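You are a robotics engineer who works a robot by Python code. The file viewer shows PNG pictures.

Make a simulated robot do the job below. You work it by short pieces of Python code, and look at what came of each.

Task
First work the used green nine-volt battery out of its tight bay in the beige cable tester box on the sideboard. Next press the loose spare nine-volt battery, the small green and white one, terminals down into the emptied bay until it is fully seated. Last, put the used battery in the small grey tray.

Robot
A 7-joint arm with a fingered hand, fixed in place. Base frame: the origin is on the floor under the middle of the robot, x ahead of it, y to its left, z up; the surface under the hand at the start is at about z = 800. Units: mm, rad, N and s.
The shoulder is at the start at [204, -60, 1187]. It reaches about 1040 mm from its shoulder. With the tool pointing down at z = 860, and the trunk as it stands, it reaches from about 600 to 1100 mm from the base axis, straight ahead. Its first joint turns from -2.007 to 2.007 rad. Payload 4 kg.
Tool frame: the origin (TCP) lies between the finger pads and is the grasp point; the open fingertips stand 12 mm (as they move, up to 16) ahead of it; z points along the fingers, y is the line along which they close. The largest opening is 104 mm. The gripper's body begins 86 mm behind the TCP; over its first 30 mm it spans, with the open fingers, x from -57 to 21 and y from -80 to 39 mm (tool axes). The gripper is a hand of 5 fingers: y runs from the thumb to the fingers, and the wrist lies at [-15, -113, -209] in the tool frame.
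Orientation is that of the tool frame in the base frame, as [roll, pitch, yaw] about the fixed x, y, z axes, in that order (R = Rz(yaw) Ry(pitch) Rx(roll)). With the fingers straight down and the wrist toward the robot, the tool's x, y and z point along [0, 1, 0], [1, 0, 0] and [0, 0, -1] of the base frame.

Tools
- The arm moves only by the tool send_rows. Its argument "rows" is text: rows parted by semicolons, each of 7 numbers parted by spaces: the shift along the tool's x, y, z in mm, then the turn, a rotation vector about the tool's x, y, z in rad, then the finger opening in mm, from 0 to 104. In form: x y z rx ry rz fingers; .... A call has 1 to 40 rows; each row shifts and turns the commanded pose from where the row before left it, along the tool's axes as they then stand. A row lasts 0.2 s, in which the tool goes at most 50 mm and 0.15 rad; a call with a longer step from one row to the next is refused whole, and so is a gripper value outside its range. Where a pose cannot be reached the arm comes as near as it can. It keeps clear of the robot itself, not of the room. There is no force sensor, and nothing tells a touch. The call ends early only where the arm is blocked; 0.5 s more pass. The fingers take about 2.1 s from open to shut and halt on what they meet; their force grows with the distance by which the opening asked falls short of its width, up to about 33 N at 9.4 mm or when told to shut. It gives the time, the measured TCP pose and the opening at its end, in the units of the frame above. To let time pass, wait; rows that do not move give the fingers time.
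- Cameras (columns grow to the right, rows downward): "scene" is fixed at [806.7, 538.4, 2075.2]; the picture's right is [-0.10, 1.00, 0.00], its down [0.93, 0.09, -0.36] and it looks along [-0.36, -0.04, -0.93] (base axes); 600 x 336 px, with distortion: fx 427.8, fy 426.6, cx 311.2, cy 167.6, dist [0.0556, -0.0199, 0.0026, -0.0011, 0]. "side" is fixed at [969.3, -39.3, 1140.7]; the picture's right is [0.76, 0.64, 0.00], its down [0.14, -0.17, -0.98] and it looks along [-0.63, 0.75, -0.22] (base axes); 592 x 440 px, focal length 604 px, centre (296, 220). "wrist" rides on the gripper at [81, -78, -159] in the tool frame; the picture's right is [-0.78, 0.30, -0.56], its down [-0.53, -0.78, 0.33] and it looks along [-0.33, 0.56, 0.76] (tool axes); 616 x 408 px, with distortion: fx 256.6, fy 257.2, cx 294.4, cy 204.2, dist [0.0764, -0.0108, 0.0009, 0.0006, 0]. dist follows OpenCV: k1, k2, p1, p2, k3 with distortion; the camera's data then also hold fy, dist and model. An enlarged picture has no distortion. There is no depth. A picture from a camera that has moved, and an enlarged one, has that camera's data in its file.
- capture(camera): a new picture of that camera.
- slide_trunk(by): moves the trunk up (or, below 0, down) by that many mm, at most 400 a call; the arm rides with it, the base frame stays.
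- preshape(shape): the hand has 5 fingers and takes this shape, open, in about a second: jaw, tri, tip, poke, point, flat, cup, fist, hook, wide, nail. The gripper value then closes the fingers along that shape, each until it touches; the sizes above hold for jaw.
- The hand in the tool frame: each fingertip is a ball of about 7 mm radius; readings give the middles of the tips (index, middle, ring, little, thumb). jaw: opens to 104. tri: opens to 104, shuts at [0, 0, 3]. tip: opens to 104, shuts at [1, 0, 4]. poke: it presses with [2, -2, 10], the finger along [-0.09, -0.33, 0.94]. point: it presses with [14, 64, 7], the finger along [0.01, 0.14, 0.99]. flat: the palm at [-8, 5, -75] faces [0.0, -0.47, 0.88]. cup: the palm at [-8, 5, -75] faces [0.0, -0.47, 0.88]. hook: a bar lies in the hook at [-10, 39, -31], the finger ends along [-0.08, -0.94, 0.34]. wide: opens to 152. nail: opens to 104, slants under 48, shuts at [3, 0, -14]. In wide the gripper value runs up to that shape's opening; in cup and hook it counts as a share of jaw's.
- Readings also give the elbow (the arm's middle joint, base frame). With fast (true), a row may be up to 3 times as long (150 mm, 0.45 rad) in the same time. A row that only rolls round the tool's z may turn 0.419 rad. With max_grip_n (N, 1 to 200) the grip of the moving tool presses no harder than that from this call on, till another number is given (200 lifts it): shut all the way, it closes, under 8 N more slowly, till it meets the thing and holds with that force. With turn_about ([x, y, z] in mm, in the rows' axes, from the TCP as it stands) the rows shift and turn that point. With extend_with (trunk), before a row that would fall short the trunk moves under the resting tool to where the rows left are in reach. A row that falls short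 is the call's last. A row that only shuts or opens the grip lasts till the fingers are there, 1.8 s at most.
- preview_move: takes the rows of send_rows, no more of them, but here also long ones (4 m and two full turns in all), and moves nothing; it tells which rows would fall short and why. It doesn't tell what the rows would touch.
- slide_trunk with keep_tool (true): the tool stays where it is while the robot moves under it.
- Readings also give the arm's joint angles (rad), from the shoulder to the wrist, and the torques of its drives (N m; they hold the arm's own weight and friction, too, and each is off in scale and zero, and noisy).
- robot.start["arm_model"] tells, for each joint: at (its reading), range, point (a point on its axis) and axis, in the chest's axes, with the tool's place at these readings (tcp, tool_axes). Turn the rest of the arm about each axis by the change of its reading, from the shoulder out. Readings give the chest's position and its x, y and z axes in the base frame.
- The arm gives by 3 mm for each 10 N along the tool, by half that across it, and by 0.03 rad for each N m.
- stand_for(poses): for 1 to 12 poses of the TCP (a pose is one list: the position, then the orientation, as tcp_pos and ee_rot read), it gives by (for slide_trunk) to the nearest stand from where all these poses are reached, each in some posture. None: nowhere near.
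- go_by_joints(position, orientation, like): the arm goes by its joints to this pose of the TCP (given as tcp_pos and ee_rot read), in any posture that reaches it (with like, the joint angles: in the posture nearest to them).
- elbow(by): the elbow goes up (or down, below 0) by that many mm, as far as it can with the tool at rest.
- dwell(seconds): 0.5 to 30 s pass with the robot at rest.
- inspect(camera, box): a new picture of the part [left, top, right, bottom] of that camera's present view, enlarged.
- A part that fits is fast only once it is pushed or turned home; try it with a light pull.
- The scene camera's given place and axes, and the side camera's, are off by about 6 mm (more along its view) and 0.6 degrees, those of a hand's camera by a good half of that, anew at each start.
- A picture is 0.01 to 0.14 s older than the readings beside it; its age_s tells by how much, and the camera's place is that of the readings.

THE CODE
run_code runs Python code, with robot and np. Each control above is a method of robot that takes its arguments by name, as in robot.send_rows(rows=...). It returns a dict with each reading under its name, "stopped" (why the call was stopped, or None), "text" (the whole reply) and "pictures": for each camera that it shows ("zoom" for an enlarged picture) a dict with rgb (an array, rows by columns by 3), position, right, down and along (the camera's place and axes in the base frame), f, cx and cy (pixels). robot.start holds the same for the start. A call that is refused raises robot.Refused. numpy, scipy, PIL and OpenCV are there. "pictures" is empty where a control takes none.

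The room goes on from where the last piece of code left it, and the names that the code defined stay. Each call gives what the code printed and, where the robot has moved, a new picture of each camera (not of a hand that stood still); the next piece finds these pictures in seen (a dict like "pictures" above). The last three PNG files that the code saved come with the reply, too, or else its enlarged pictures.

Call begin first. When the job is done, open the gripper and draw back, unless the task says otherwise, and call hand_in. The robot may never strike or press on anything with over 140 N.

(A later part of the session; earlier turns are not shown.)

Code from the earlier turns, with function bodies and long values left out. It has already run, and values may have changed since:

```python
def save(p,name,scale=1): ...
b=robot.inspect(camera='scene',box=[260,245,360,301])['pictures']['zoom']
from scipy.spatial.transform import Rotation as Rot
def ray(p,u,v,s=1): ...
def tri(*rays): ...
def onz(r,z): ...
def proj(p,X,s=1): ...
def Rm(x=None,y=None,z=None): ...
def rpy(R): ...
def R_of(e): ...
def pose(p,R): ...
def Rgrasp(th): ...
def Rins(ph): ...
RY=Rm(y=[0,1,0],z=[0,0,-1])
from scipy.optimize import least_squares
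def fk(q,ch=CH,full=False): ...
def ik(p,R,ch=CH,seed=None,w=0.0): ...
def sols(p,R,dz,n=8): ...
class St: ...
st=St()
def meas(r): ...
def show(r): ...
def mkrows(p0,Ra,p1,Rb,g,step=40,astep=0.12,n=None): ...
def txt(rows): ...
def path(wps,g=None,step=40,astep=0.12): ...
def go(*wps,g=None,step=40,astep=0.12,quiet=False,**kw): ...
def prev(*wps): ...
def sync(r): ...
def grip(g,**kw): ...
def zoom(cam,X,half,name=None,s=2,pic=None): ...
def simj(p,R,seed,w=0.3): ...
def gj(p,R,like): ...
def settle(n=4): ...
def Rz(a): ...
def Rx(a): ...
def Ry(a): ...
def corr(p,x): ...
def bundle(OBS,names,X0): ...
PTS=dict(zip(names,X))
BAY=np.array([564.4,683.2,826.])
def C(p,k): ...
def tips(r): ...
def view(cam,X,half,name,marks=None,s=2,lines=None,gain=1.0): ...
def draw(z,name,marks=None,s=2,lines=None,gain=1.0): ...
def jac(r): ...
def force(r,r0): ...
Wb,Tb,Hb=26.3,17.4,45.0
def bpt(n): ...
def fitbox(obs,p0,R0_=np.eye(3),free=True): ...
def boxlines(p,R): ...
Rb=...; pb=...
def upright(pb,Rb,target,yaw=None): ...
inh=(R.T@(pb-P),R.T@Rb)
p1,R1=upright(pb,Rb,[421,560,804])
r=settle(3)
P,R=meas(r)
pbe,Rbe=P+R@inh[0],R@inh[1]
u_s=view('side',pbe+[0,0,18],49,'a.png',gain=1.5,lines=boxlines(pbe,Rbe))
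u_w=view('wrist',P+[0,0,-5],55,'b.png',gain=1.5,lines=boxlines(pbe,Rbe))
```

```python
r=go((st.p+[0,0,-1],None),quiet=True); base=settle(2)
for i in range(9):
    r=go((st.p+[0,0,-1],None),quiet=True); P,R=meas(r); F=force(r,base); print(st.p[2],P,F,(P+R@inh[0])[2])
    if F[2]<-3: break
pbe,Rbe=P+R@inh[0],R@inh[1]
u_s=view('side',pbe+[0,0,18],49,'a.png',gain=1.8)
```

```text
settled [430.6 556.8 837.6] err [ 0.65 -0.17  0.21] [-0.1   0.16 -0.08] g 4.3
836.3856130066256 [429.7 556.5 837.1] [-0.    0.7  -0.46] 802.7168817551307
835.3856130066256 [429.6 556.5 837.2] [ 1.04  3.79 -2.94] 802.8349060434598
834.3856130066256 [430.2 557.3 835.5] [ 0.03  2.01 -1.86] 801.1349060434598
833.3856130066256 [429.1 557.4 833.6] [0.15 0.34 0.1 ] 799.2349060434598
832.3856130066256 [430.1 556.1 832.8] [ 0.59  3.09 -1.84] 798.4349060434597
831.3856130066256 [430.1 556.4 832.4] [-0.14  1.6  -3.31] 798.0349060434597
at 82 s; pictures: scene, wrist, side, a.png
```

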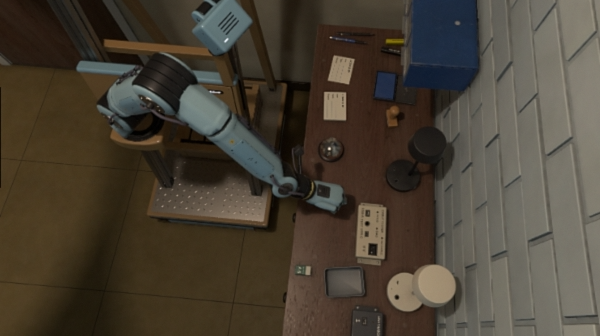

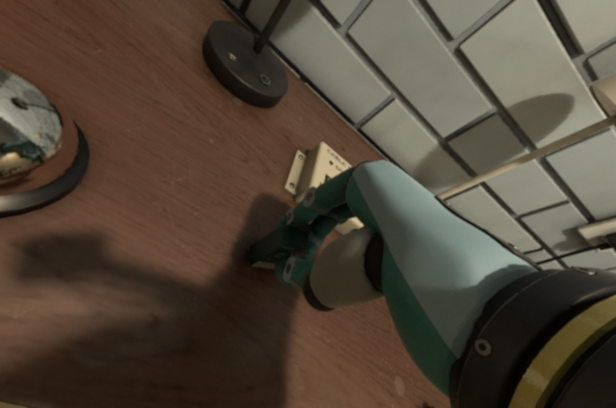

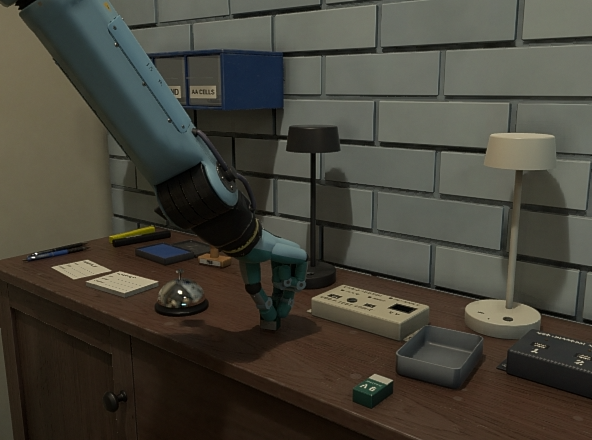

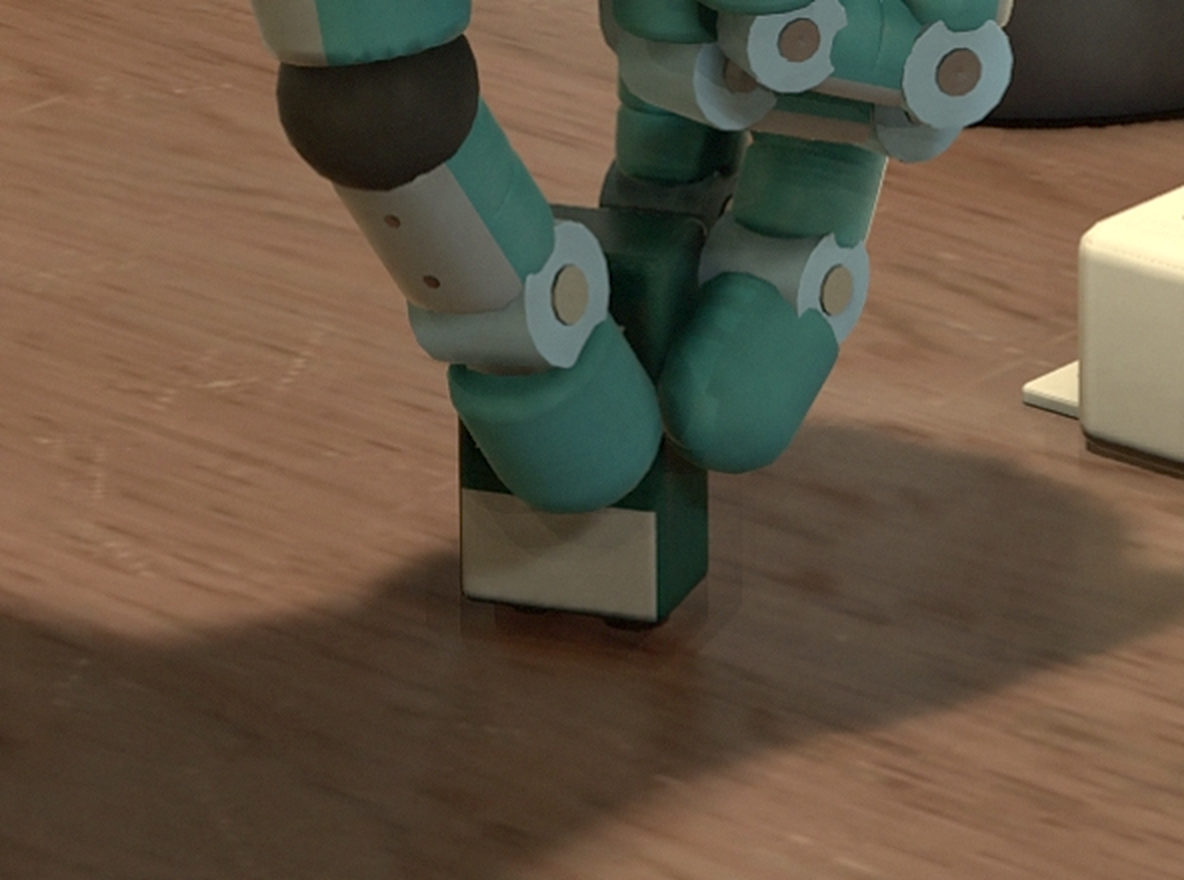

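```python
for i in range(3):
    r=go((st.p+[0,0,-1],None),quiet=True); P,R=meas(r); F=force(r,base); print(st.p[2],P,F,(P+R@inh[0])[2],r['joint torques'])
    if F[2]<-6: break
u_s=view('side',pbe+[0,0,18],49,'a.png',gain=1.8)
```

```text
830.3856130066256 [430.  556.2 832.3] [-2.01 -2.39 -2.63] 797.9108941170256 [1.18, -15.51, 2.05, -7.01, 0.32, -0.55, 0.09]
829.3856130066256 [429.8 557.  831.8] [-0.43  1.51 -7.54] 797.4108941170256 [1.17, -13.05, 1.55, -7.63, 0.21, -0.27, 0.08]
at 83 s; pictures: scene, wrist, side, a.png
```

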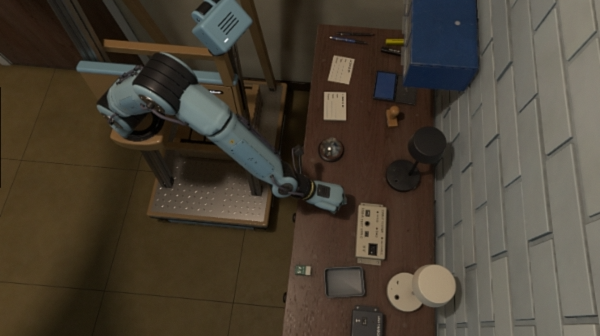

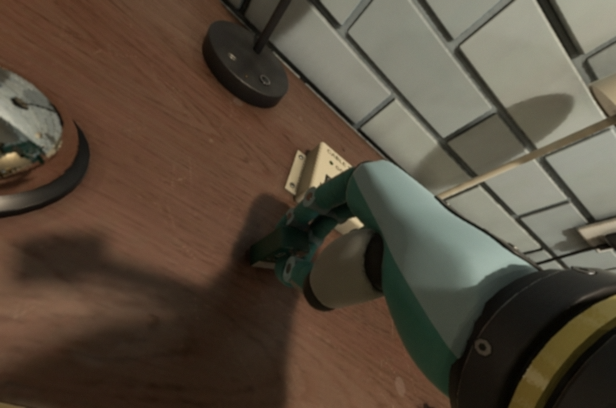

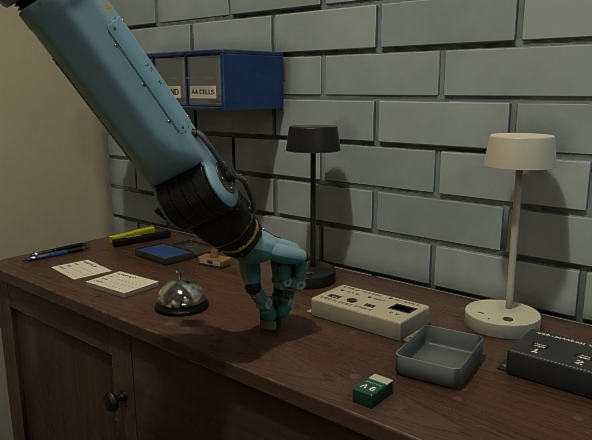

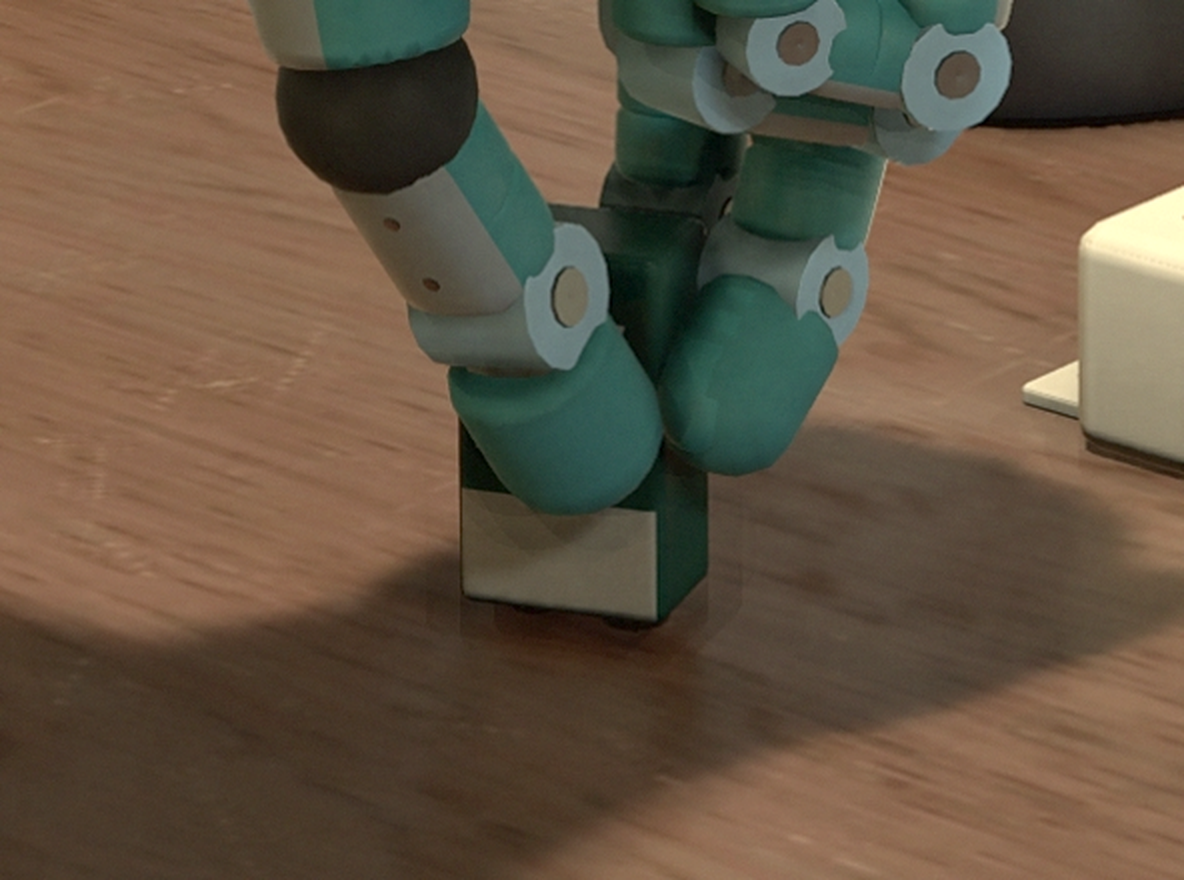

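```python
r=go((st.p+[0,0,1.5],None),quiet=True)
for g in (6,10,14,18,22):
    r=grip(g)
u_s=view('side',pbe+[0,0,18],49,'a.png',gain=1.8)
u_w=view('wrist',P+[0,0,-5],55,'b.png',gain=1.5)
```

```text
grip 6 -> 8.2 [[9.9, 16.6, 4.8], [-8.8, 5.3, 3.1], [-24.7, -5.6, -63.9], [-37.5, -7.0, -70.0], [-1.5, -10.6, 2.8]] [429.9, 557.1, 831.4] None
grip 10 -> 10.1 [[10.3, 16.4, 5.2], [-8.7, 5.2, 2.1], [-25.0, -5.7, -61.7], [-37.3, -7.0, -68.0], [-1.5, -12.8, 2.5]] [431.0, 557.5, 830.0] None
grip 14 -> 14.4 [[9.3, 16.3, 3.7], [-8.1, 13.1, 4.4], [-25.5, -6.6, -57.6], [-37.6, -7.9, -63.8], [0.0, -15.3, 3.5]] [431.0, 557.5, 830.1] None
grip 18 -> 16.4 [[9.3, 16.3, 3.7], [-9.8, 16.6, 4.3], [-25.8, -7.2, -56.2], [-36.1, -7.5, -62.3], [0.4, -17.1, 2.5]] [431.0, 557.5, 830.1] None
grip 22 -> 20.6 [[9.3, 18.1, 4.4], [-8.9, 17.7, 4.1], [-25.0, -6.8, -54.7], [-36.1, -7.5, -62.3], [-1.0, -18.9, 3.0]] [431.0, 557.5, 830.1] None
at 88 s; pictures: scene, wrist, side, a.png, b.png
```

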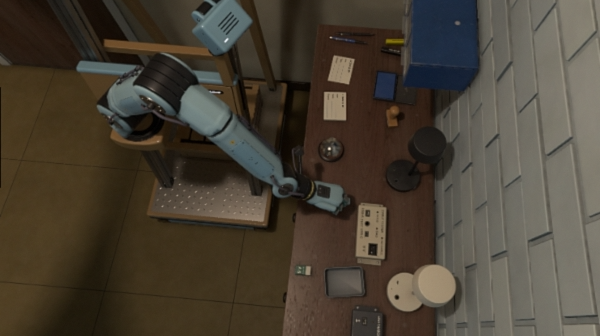

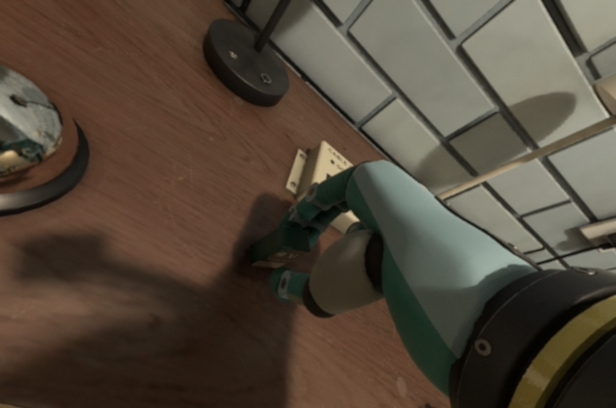

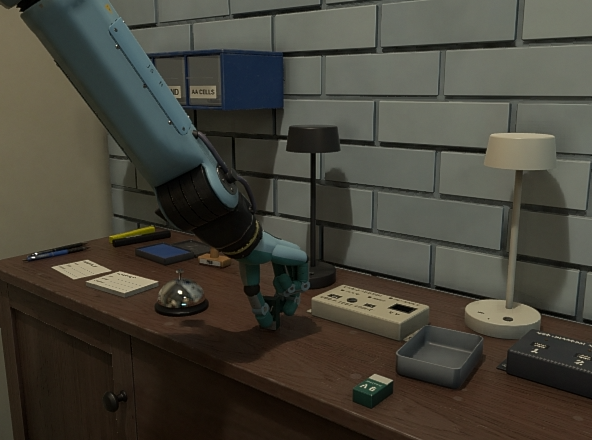

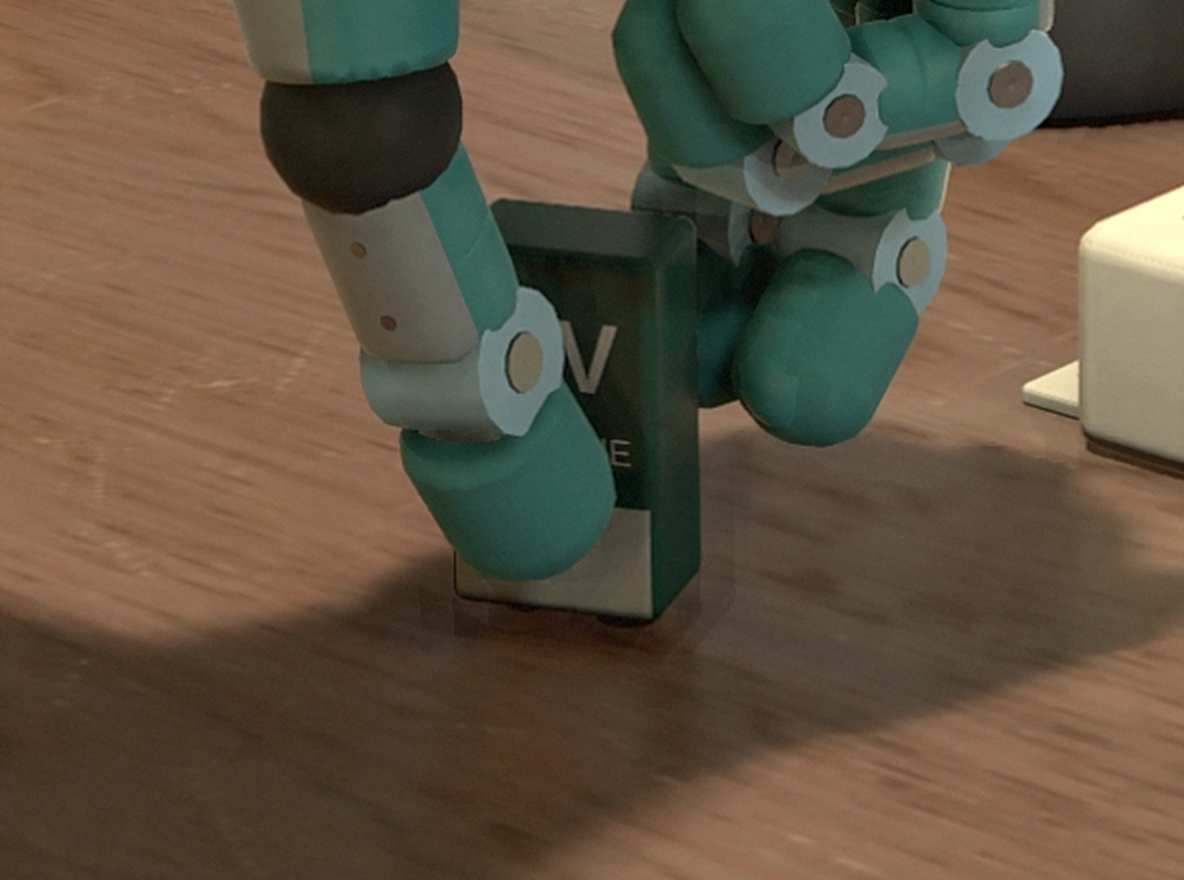

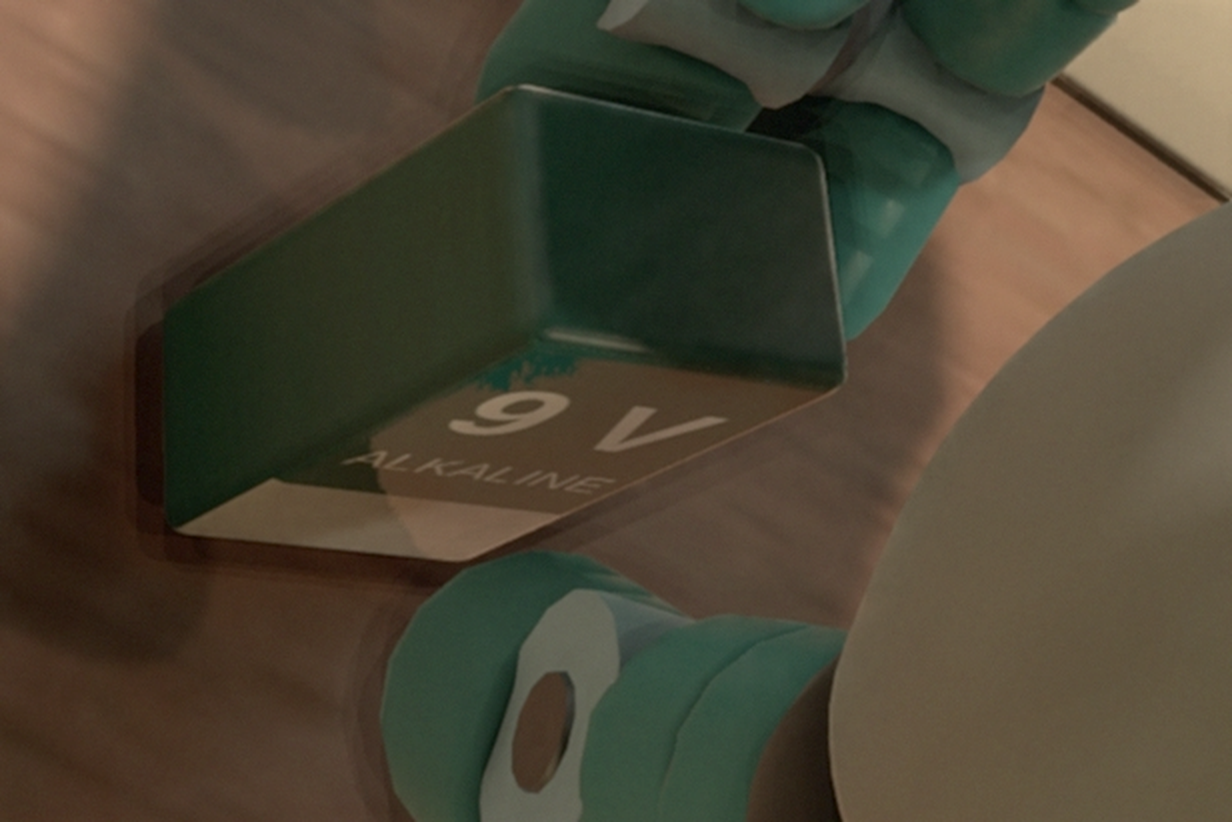

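```python
r=grip(34); r=grip(55)
r=go((st.p+[0,0,55],None),step=10)
prev(([480,520,930],RY),([630,490,880],Rins(0)))
r=go(([480,520,930],RY),([630,490,880],Rins(0))); r=settle()
SP=np.array([641.7,488,804.])
sp_w=view('wrist',SP+[0,10,0],52,'a.png',gain=1.3)
_=view('side',[421,559,815],49,'b.png',gain=1.5)
```

```text
grip 34 -> 31.8 [[8.6, 23.9, 4.0], [-9.3, 24.2, 2.7], [-25.0, -6.8, -54.7], [-36.1, -7.5, -62.3], [0.2, -24.1, 3.5]] [431.0, 557.5, 830.1] None
grip 55 -> 53.2 [[8.8, 34.5, 3.6], [-8.5, 33.2, 5.2], [-25.0, -6.8, -54.7], [-36.1, -7.5, -62.3], [-0.3, -35.2, 3.8]] [431.0, 557.5, 830.1] None
t 91.1 pos [429.0, 556.8, 886.8] rot [2.999, 0.023, 3.141] g 53.2 stop None 
  q [-0.927, 0.522, 0.312, 1.932, -1.333, -0.133, 0.944] tq [2.13, -15.71, 3.06, -10.97, 0.28, -0.53, 0.09] chest [242.4, 0.3, 986.6]
  err [-0.95 -0.17  0.91] [-0.21  0.05  0.03]
every row is in reach
fingertips at the last pose, as now bent (base frame): [[664.0, 499.0, 877.0], [664.0, 481.0, 877.0], [623.0, 465.0, 936.0], [622.0, 454.0, 943.0], [595.0, 490.0, 878.0]]
t 96.1 pos [628.9, 489.4, 879.6] rot [-3.14, 0.004, 1.57] g 53.3 stop None 
  q [-1.363, 0.681, -0.389, 1.625, -0.562, 0.637, 1.51] tq [1.02, -17.86, -2.11, -11.88, -0.1, -0.07, 0.12] chest [241.3, 1.2, 987.5]
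  err [-1.1 -0.6 -0.4] [-0.23  0.09 -0.05]
settled [628.7 489.6 879.6] err [-1.3 -0.4 -0.4] [-0.34  0.09 -0.05] g 53.3
at 97 s; pictures: scene, wrist, side, a.png, b.png
```

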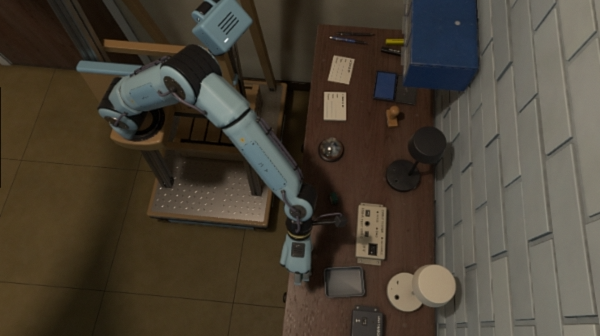

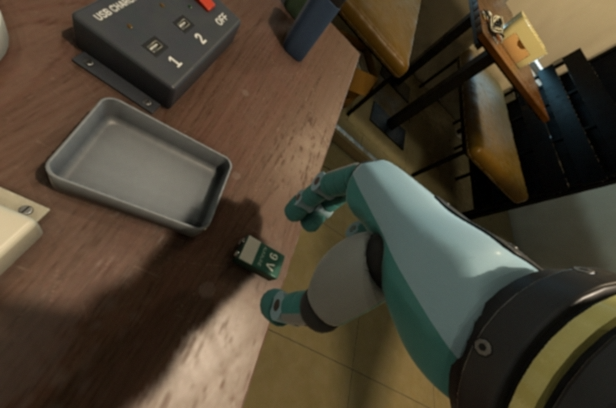

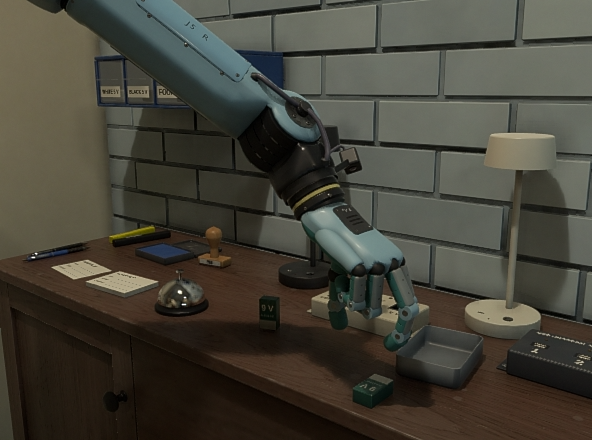

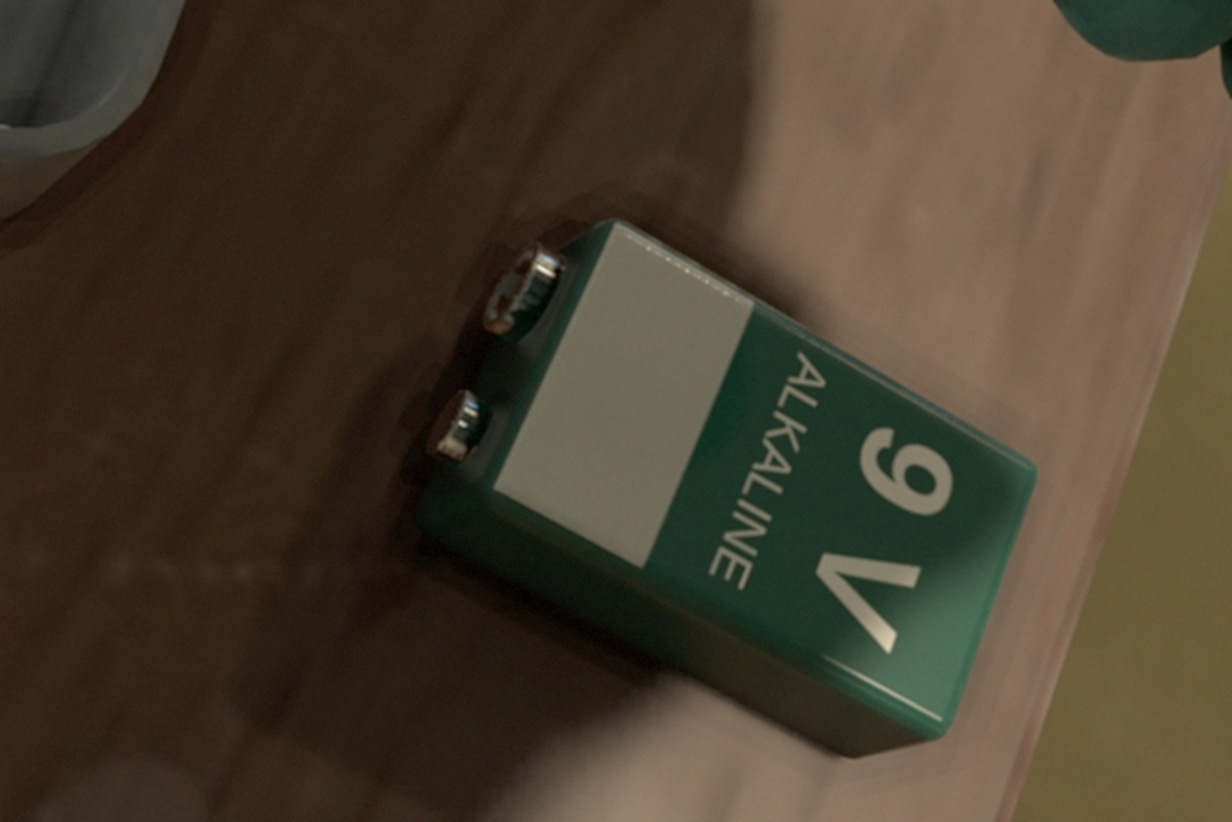

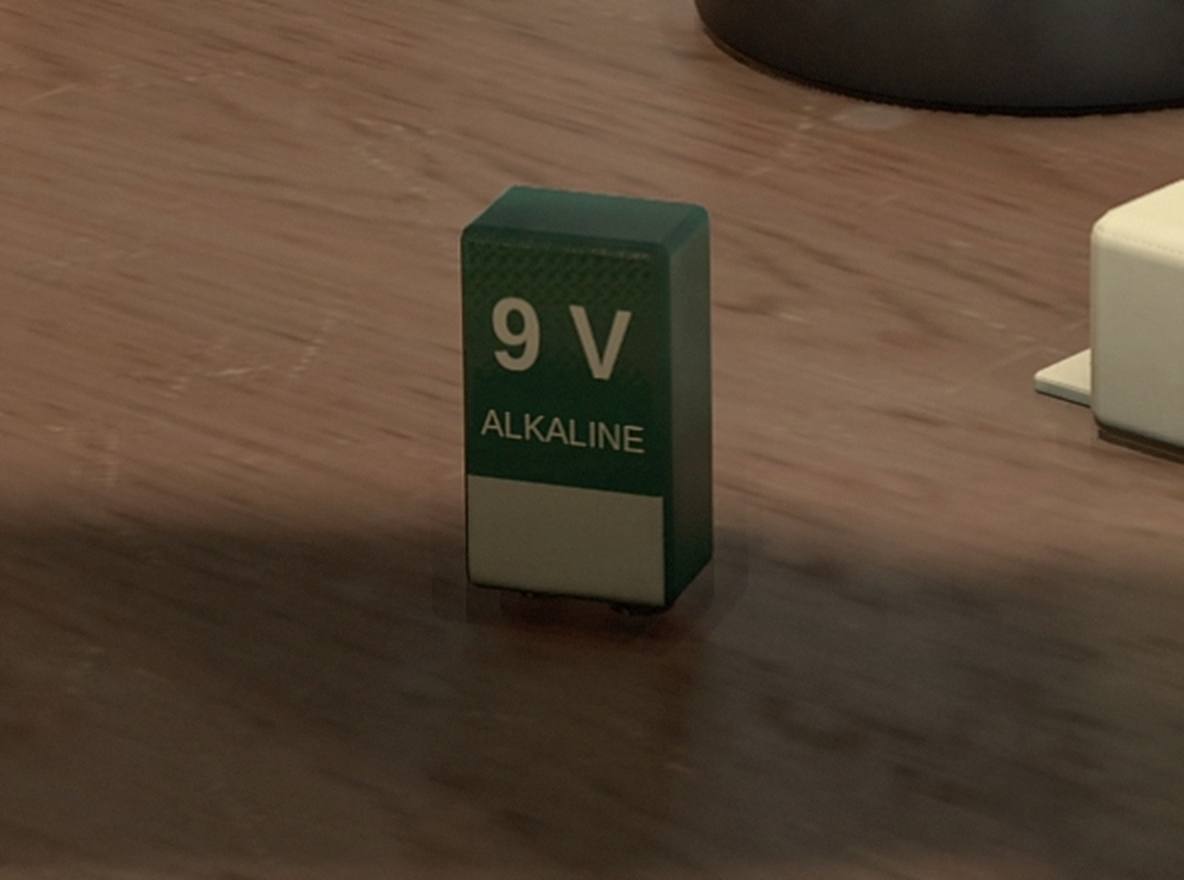

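```python
Rsp0=Rm(x=[1,0,0],z=[0,-1,0])   # battery frame of the lying spare: by = +z (upper face = 'B')
psp,Rsp=fitbox([(sp_w,dict(bBR=(613,219),tBR=(1036,468),tBL=(944,734),tFL=(850,757),wBR=(755,302),wBL=(643,568))),
  (C(b,'scene'),dict(tBL=(431,238),tBR=(420,342),bBR=(603,360),bBL=(612,255),wBL=(553,250),wBR=(543,354)))],[641.7,510,804],Rsp0)
print(Rsp)
draw(sp_w,'a.png',lines=boxlines(psp,Rsp),gain=1.3)
ch=np.array(st.last['chest position']);q=np.array(st.last['joint angles'])
def chain(q,wps,n=6):
    P,R=fk(q,ch)
    for p1,R1 in wps:
        rv=Rot.from_matrix(R.T@R1).as_rotvec();emax=0
        for k in np.linspace(0,1,n+1)[1:]:
            q,e=ik(P+(np.array(p1)-P)*k,R@Rot.from_rotvec(rv*k).as_matrix(),ch,q,w=0.5);emax=max(e,emax)
        P,R=np.array(p1,float),R1; print(p1,q,round(emax,1),'elbow',fk(q,ch,True)[2][3])
    return q
for psi in (70,90):
    print(psi)
    chain(q,[([642,470,850],Rins(50)),([642,482,807],Rins(50)),([600,490,880],Rins(50)),([575,515,880],Rz(psi)@Rins(-40)),([575,515,826],Rz(psi)@Rins(-40)),([560,515,900],Rz(psi)@Rins(-40)),([575,515,900],RY),([575,515,900],Rz(psi)@RY),([575,515,835],Rz(psi)@RY),([564,683,870],RY)])
for ph in (0,10,20): print(ph,[ (s.round(2)) for s in sols([564,683,850],Rins(ph),0,0)], ik(np.array([564,683,850.]),Rins(ph),ch,[-1.3,1,-.1,1,-1,.5,2]))
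```

```text
pos [641.04 508.75 803.22] axis [ 0.01 -1.   -0.  ] tilt 90.2 yaw 0.6 rms 3.0 offs [-0.4  -1.15  0.1   0.4   1.15 -0.1 ]
[[ 1.    0.01  0.01]
 [ 0.01 -0.   -1.  ]
 [-0.01  1.   -0.  ]]
70
[642, 470, 850] [-1.49  0.79 -0.75  2.13 -0.25 -0.68  1.8 ] 0.0 elbow [ 292.72  258.62 1265.73]
[642, 482, 807] [-1.49  0.9  -0.72  2.09 -0.19 -0.73  1.81] 0.0 elbow [ 296.92  287.34 1227.93]
[600, 490, 880] [-1.63  0.72 -0.79  2.15 -0.18 -0.58  1.76] 0.0 elbow [ 252.15  240.95 1289.05]
[575, 515, 880] [-1.88  0.81 -0.91  1.86 -1.04  0.04  0.94] 0.0 elbow [ 173.38  258.63 1262.3 ]
[575, 515, 826] [-1.93  1.   -1.02  1.87 -0.9  -0.1   0.95] 0.0 elbow [ 141.54  296.16 1199.23]
[560, 515, 900] [-1.89  0.74 -0.88  1.86 -0.98  0.11  0.85] 0.0 elbow [ 174.42  240.02 1282.76]
[575, 515, 900] [-0.32  0.77  0.9   1.69 -0.52  0.39 -0.25] 0.0 elbow [ 527.52   67.8  1275.84]
[575, 515, 900] [-0.37  1.23  1.32  1.13 -0.52  1.38 -1.43] 0.0 elbow [ 602.96  121.64 1119.56]
[575, 515, 835] [-0.36  1.31  1.28  1.18 -0.56  1.3  -1.46] 0.0 elbow [ 612.66  122.05 1088.24]
[564, 683, 870] [-0.71  1.05  0.79  1.12 -0.58  0.59 -0.2 ] 0.0 elbow [ 510.98  210.31 1176.07]
90
[642, 470, 850] [-1.49  0.79 -0.75  2.13 -0.25 -0.68  1.8 ] 0.0 elbow [ 292.72  258.62 1265.73]
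[642, 482, 807] [-1.49  0.9  -0.72  2.09 -0.19 -0.73  1.81] 0.0 elbow [ 296.92  287.34 1227.93]
[600, 490, 880] [-1.63  0.72 -0.79  2.15 -0.18 -0.58  1.76] 0.0 elbow [ 252.15  240.95 1289.05]
[575, 515, 880] [-1.93  0.89 -1.12  1.97 -0.88 -0.45  0.6 ] 0.0 elbow [ 153.25  270.81 1241.4 ]
[575, 515, 826] [-1.93  1.03 -1.11  1.98 -0.73 -0.54  0.56] 0.0 elbow [ 143.13  301.9  1190.02]
[560, 515, 900] [-1.93  0.78 -1.05  1.98 -0.87 -0.35  0.52] 0.0 elbow [ 162.26  243.46 1276.18]
[575, 515, 900] [-1.48  0.73 -0.82  1.69 -1.73 -0.87  1.52] 0.0 elbow [ 297.46  239.27 1285.6 ]
[575, 515, 900] [-1.16  1.03 -0.59  0.94 -2.22 -1.81  0.67] 0.0 elbow [ 411.93  281.18 1177.01]
[575, 515, 835] [-1.17  1.1  -0.58  0.99 -2.21 -1.72  0.61] 0.0 elbow [ 414.16  292.96 1151.67]
[564, 683, 870] [-1.44  1.05 -0.78  1.12 -1.8  -0.88  1.95] 0.0 elbow [ 317.45  314.22 1176.34]
0 [] (array([-1.42,  1.09, -0.34,  0.86, -0.37,  1.05,  1.45]), np.float64(7.8796800058376e-13))
10 [] (array([-1.36,  0.98, -0.18,  1.09, -0.59,  0.82,  1.7 ]), np.float64(8.391372398409273e-13))
20 [] (array([-1.33,  0.9 , -0.12,  1.27, -0.8 ,  0.62,  1.98]), np.float64(2.794272245479645e-13))
at 97 s; pictures: a.png
```

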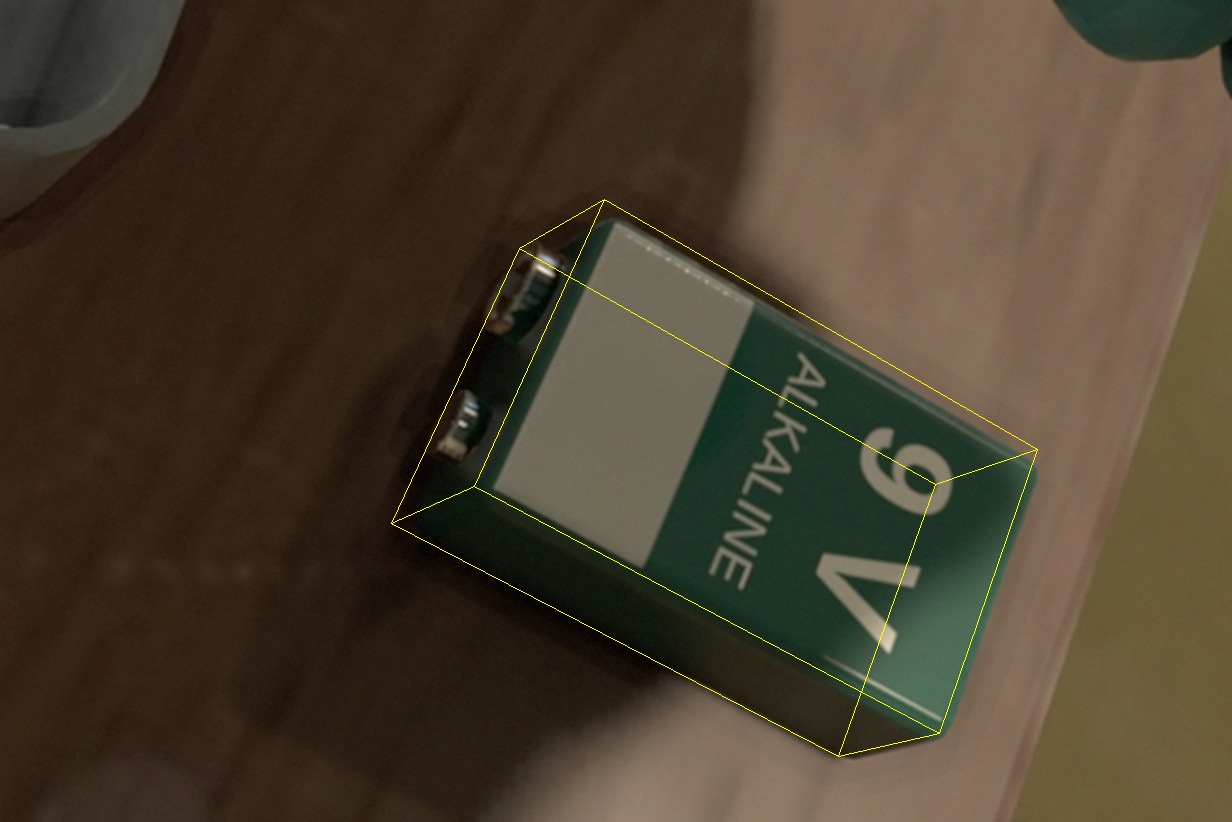

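```python
r=robot.preshape(shape='tip'); st.g=104
r=grip(48)
prev(([641,470,870],Rins(50)),([641,477,835],Rins(50)),([641,477,809],Rins(50)))
r=go(([641,470,870],Rins(50)))
r=go(([641,477,830],Rins(50)),step=10); r=settle()
print(tips(r))
_=view('side',[630,470,820],70,'a.png',tips(r),gain=1.5)
sp_w2=view('wrist',[641,480,815],70,'b.png',tips(r),gain=1.3,lines=boxlines(psp,Rsp))
```

```text
grip 48 -> 46.5 [[1.0, 30.4, 4.4], [-9.3, -4.1, -46.7], [-25.0, -6.8, -54.7], [-36.1, -7.5, -62.3], [0.1, -30.7, 3.4]] [628.7, 489.6, 879.7] None
every row is in reach
fingertips at the last pose, as now bent (base frame): [[672.0, 480.0, 807.0], [637.0, 435.0, 832.0], [634.0, 418.0, 825.0], [633.0, 406.0, 821.0], [610.0, 479.0, 807.0]]
t 102.2 pos [642.1, 469.4, 869.0] rot [-3.14, -0.872, 1.573] g 47.4 stop None 
  q [-1.511, 0.744, -0.773, 2.129, -0.295, -0.639, 1.815] tq [1.94, -15.72, -4.04, -7.52, 0.54, -1.02, 0.09] chest [240.8, 1.0, 986.4]
  err [ 1.1 -0.6 -1. ] [-0.04  0.06  0.2 ]
t 103.7 pos [640.2, 475.8, 829.6] rot [-3.138, -0.873, 1.569] g 47.4 stop None 
  q [-1.48, 0.827, -0.717, 2.11, -0.216, -0.696, 1.782] tq [2.14, -15.96, -4.05, -7.29, 0.65, -1.04, 0.01] chest [240.8, 1.0, 986.3]
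  err [-0.8 -1.2 -0.4] [0.02 0.13 0.05]
settled [640.  475.8 829.4] err [-1.  -1.2 -0.6] [-0.04  0.24  0.07] g 47.4
[[671.48 479.37 826.17]
 [636.05 434.06 852.34]
 [633.34 417.83 845.48]
 [632.64 404.87 841.87]
 [608.09 477.28 828.39]]
at 105 s; pictures: scene, wrist, side, a.png, b.png
```

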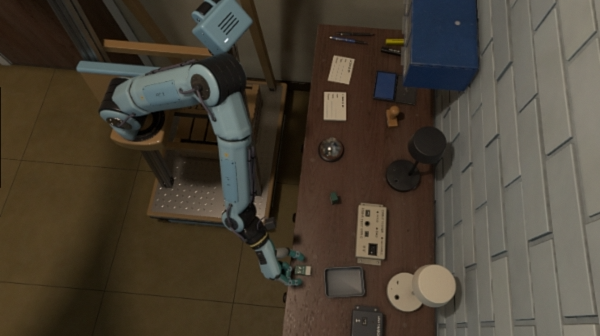

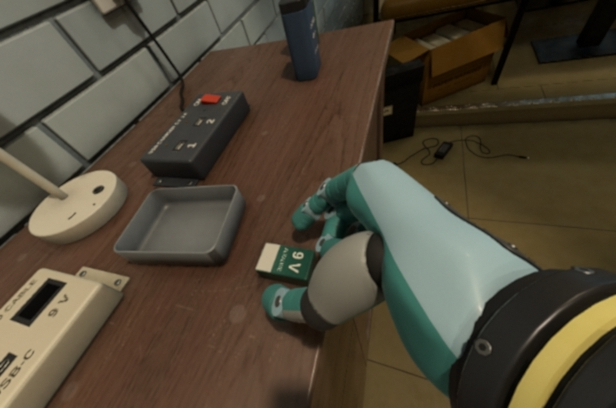

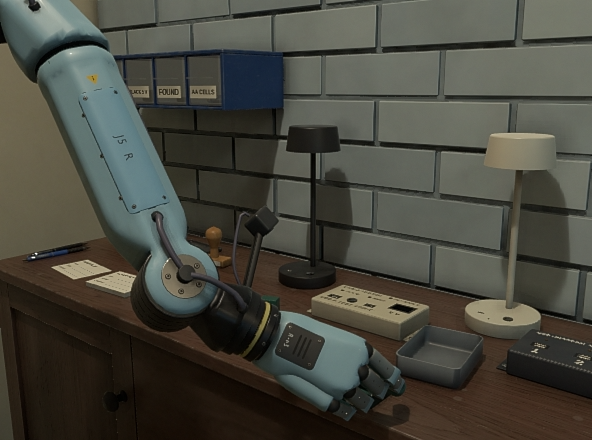

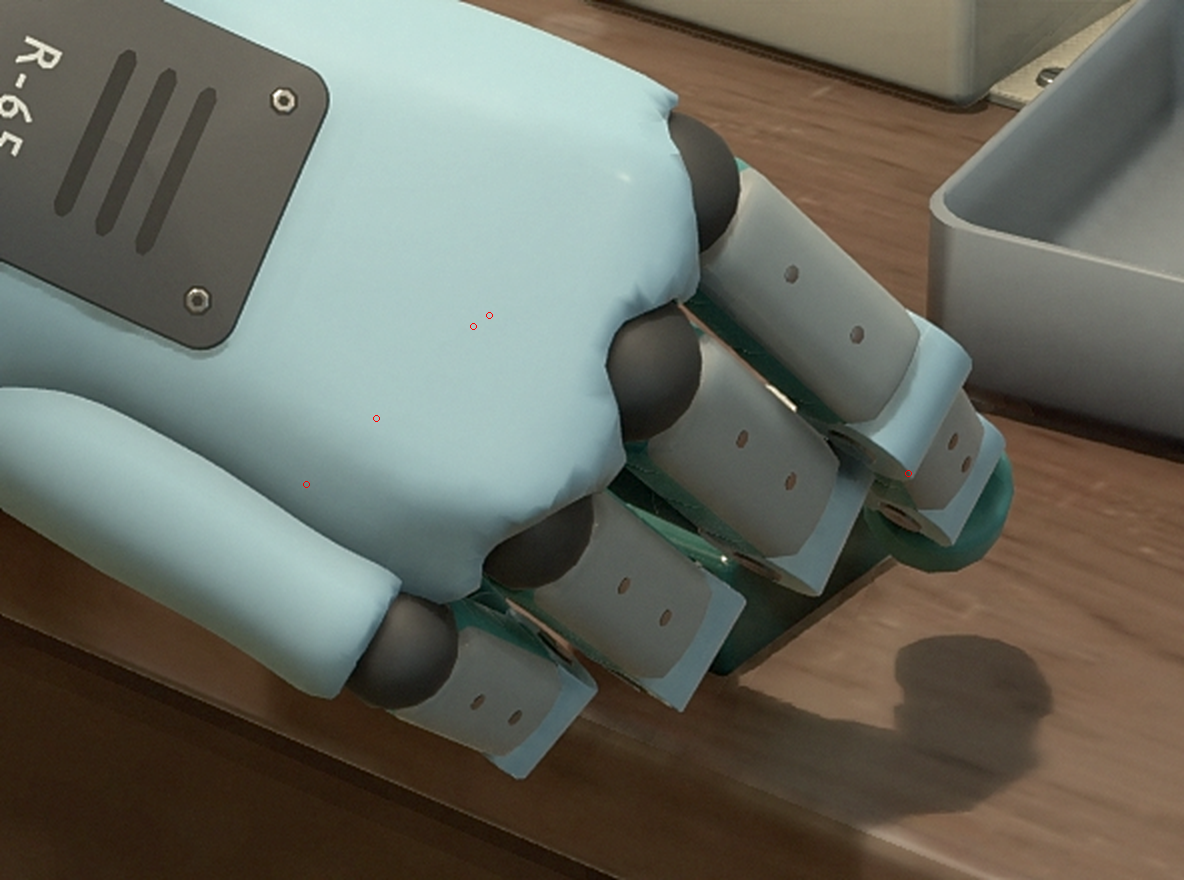

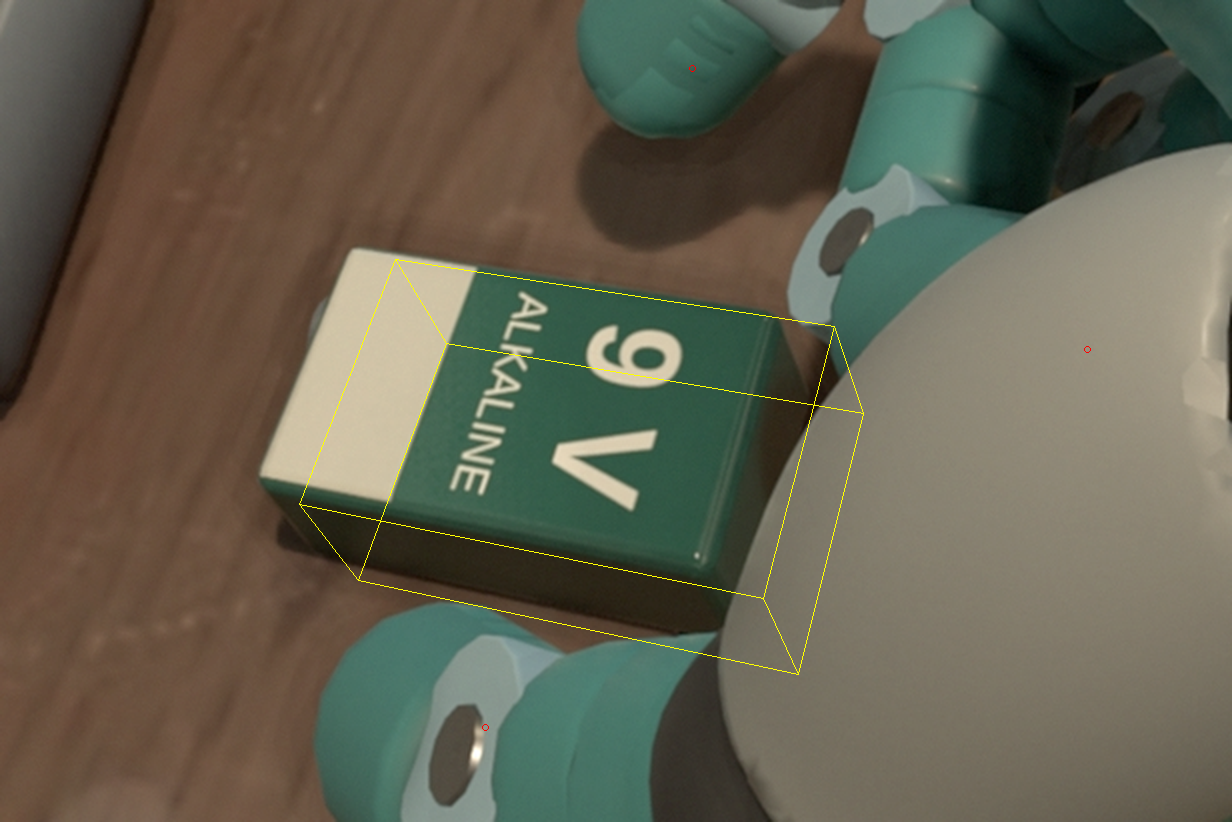

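```python
o2=dict(bBR=(354,249),bBL=(260,477),tBL=(706,566),tBR=(778,317),wBR=(476,268),wBL=(390,501))
o1=dict(bBR=(613,219),tBR=(1036,468),tBL=(944,734),tFL=(850,757),wBR=(755,302),wBL=(643,568))
oc=dict(tBL=(431,238),tBR=(420,342),bBR=(603,360),bBL=(612,255),wBL=(553,250),wBR=(543,354))
for o in ([(sp_w2,o2)],[(sp_w,o1)],[(sp_w2,o2),(sp_w,o1)]): fitbox(o,psp,Rsp)
for n in ('bBR','tBR','tBL','wBR','wBL'):
    print(n,tri(ray(sp_w2,*o2[n],2),ray(sp_w,*o1[n],2)),onz(ray(sp_w2,*o2[n],2),812),onz(ray(sp_w,*o1[n],2),812),onz(ray(C(b,'scene'),*oc[n],2),812))
P,R=meas(st.last); print(sp_w2['position'],R.T@(sp_w2['position']-P), R.T@sp_w2['along'])
print(fk(np.array(st.last['joint angles']),np.array(st.last['chest position']))[0],P,st.last['chest axes'])
```

```text
pos [642.   514.41 803.39] axis [ 0.02 -1.   -0.02] tilt 91.4 yaw 1.0 rms 1.5 offs [ 0. -0.  0.]
pos [641.24 506.92 801.72] axis [ 0.01 -1.    0.  ] tilt 89.9 yaw 0.5 rms 2.1 offs [ 0. -0.  0.]
pos [639.85 510.65 806.88] axis [ 0.01 -1.   -0.01] tilt 90.5 yaw 0.7 rms 4.8 offs [ 0.56  1.72  0.25 -0.56 -1.72 -0.25]
bBR (array([650.45, 509.53, 819.01]), [0.53, 0.53]) [654.51 513.6  812.  ] [653.02 507.56 812.  ] [654.23 510.48 812.  ]
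tBR (array([650.48, 466.85, 819.11]), [0.57, 0.57]) [654.64 469.22 812.  ] [653.07 463.53 812.  ] [654.54 466.2  812.  ]
tBL (array([626.72, 466.76, 819.35]), [0.69, 0.69]) [630.11 469.21 812.  ] [628.51 463.29 812.  ] [629.76 465.96 812.  ]
wBR (array([650.05, 496.11, 820.02]), [0.53, 0.53]) [654.6  500.16 812.  ] [653.08 493.36 812.  ] [654.31 495.97 812.  ]
wBL (array([626.54, 495.97, 819.92]), [0.59, 0.59]) [630.03 499.96 812.  ] [628.63 493.23 812.  ] [629.57 495.71 812.  ]
[563.47 409.2  996.34] [  84.78  -77.33 -158.1 ] [-0.33  0.56  0.76]
[639.41 476.51 830.26] [640.  475.8 829.4] [[1.0, 0.0, -0.0008], [0.0, 1.0, -0.0007], [0.0008, 0.0007, 1.0]]
at 105 s; pictures: none, as the robot has not moved
```

```python
b2=robot.inspect(camera='scene',box=[260,245,360,301])['pictures']['zoom']
draw(C(b2,'scene'),'a.png',tips(st.last),lines=boxlines(psp,Rsp),gain=1.3)
w5=view('wrist',BAY+[-10,0,0],55,'b.png',list(PTS.values()),gain=1.2)
```

```text
at 105 s; pictures: a.png, b.png
```

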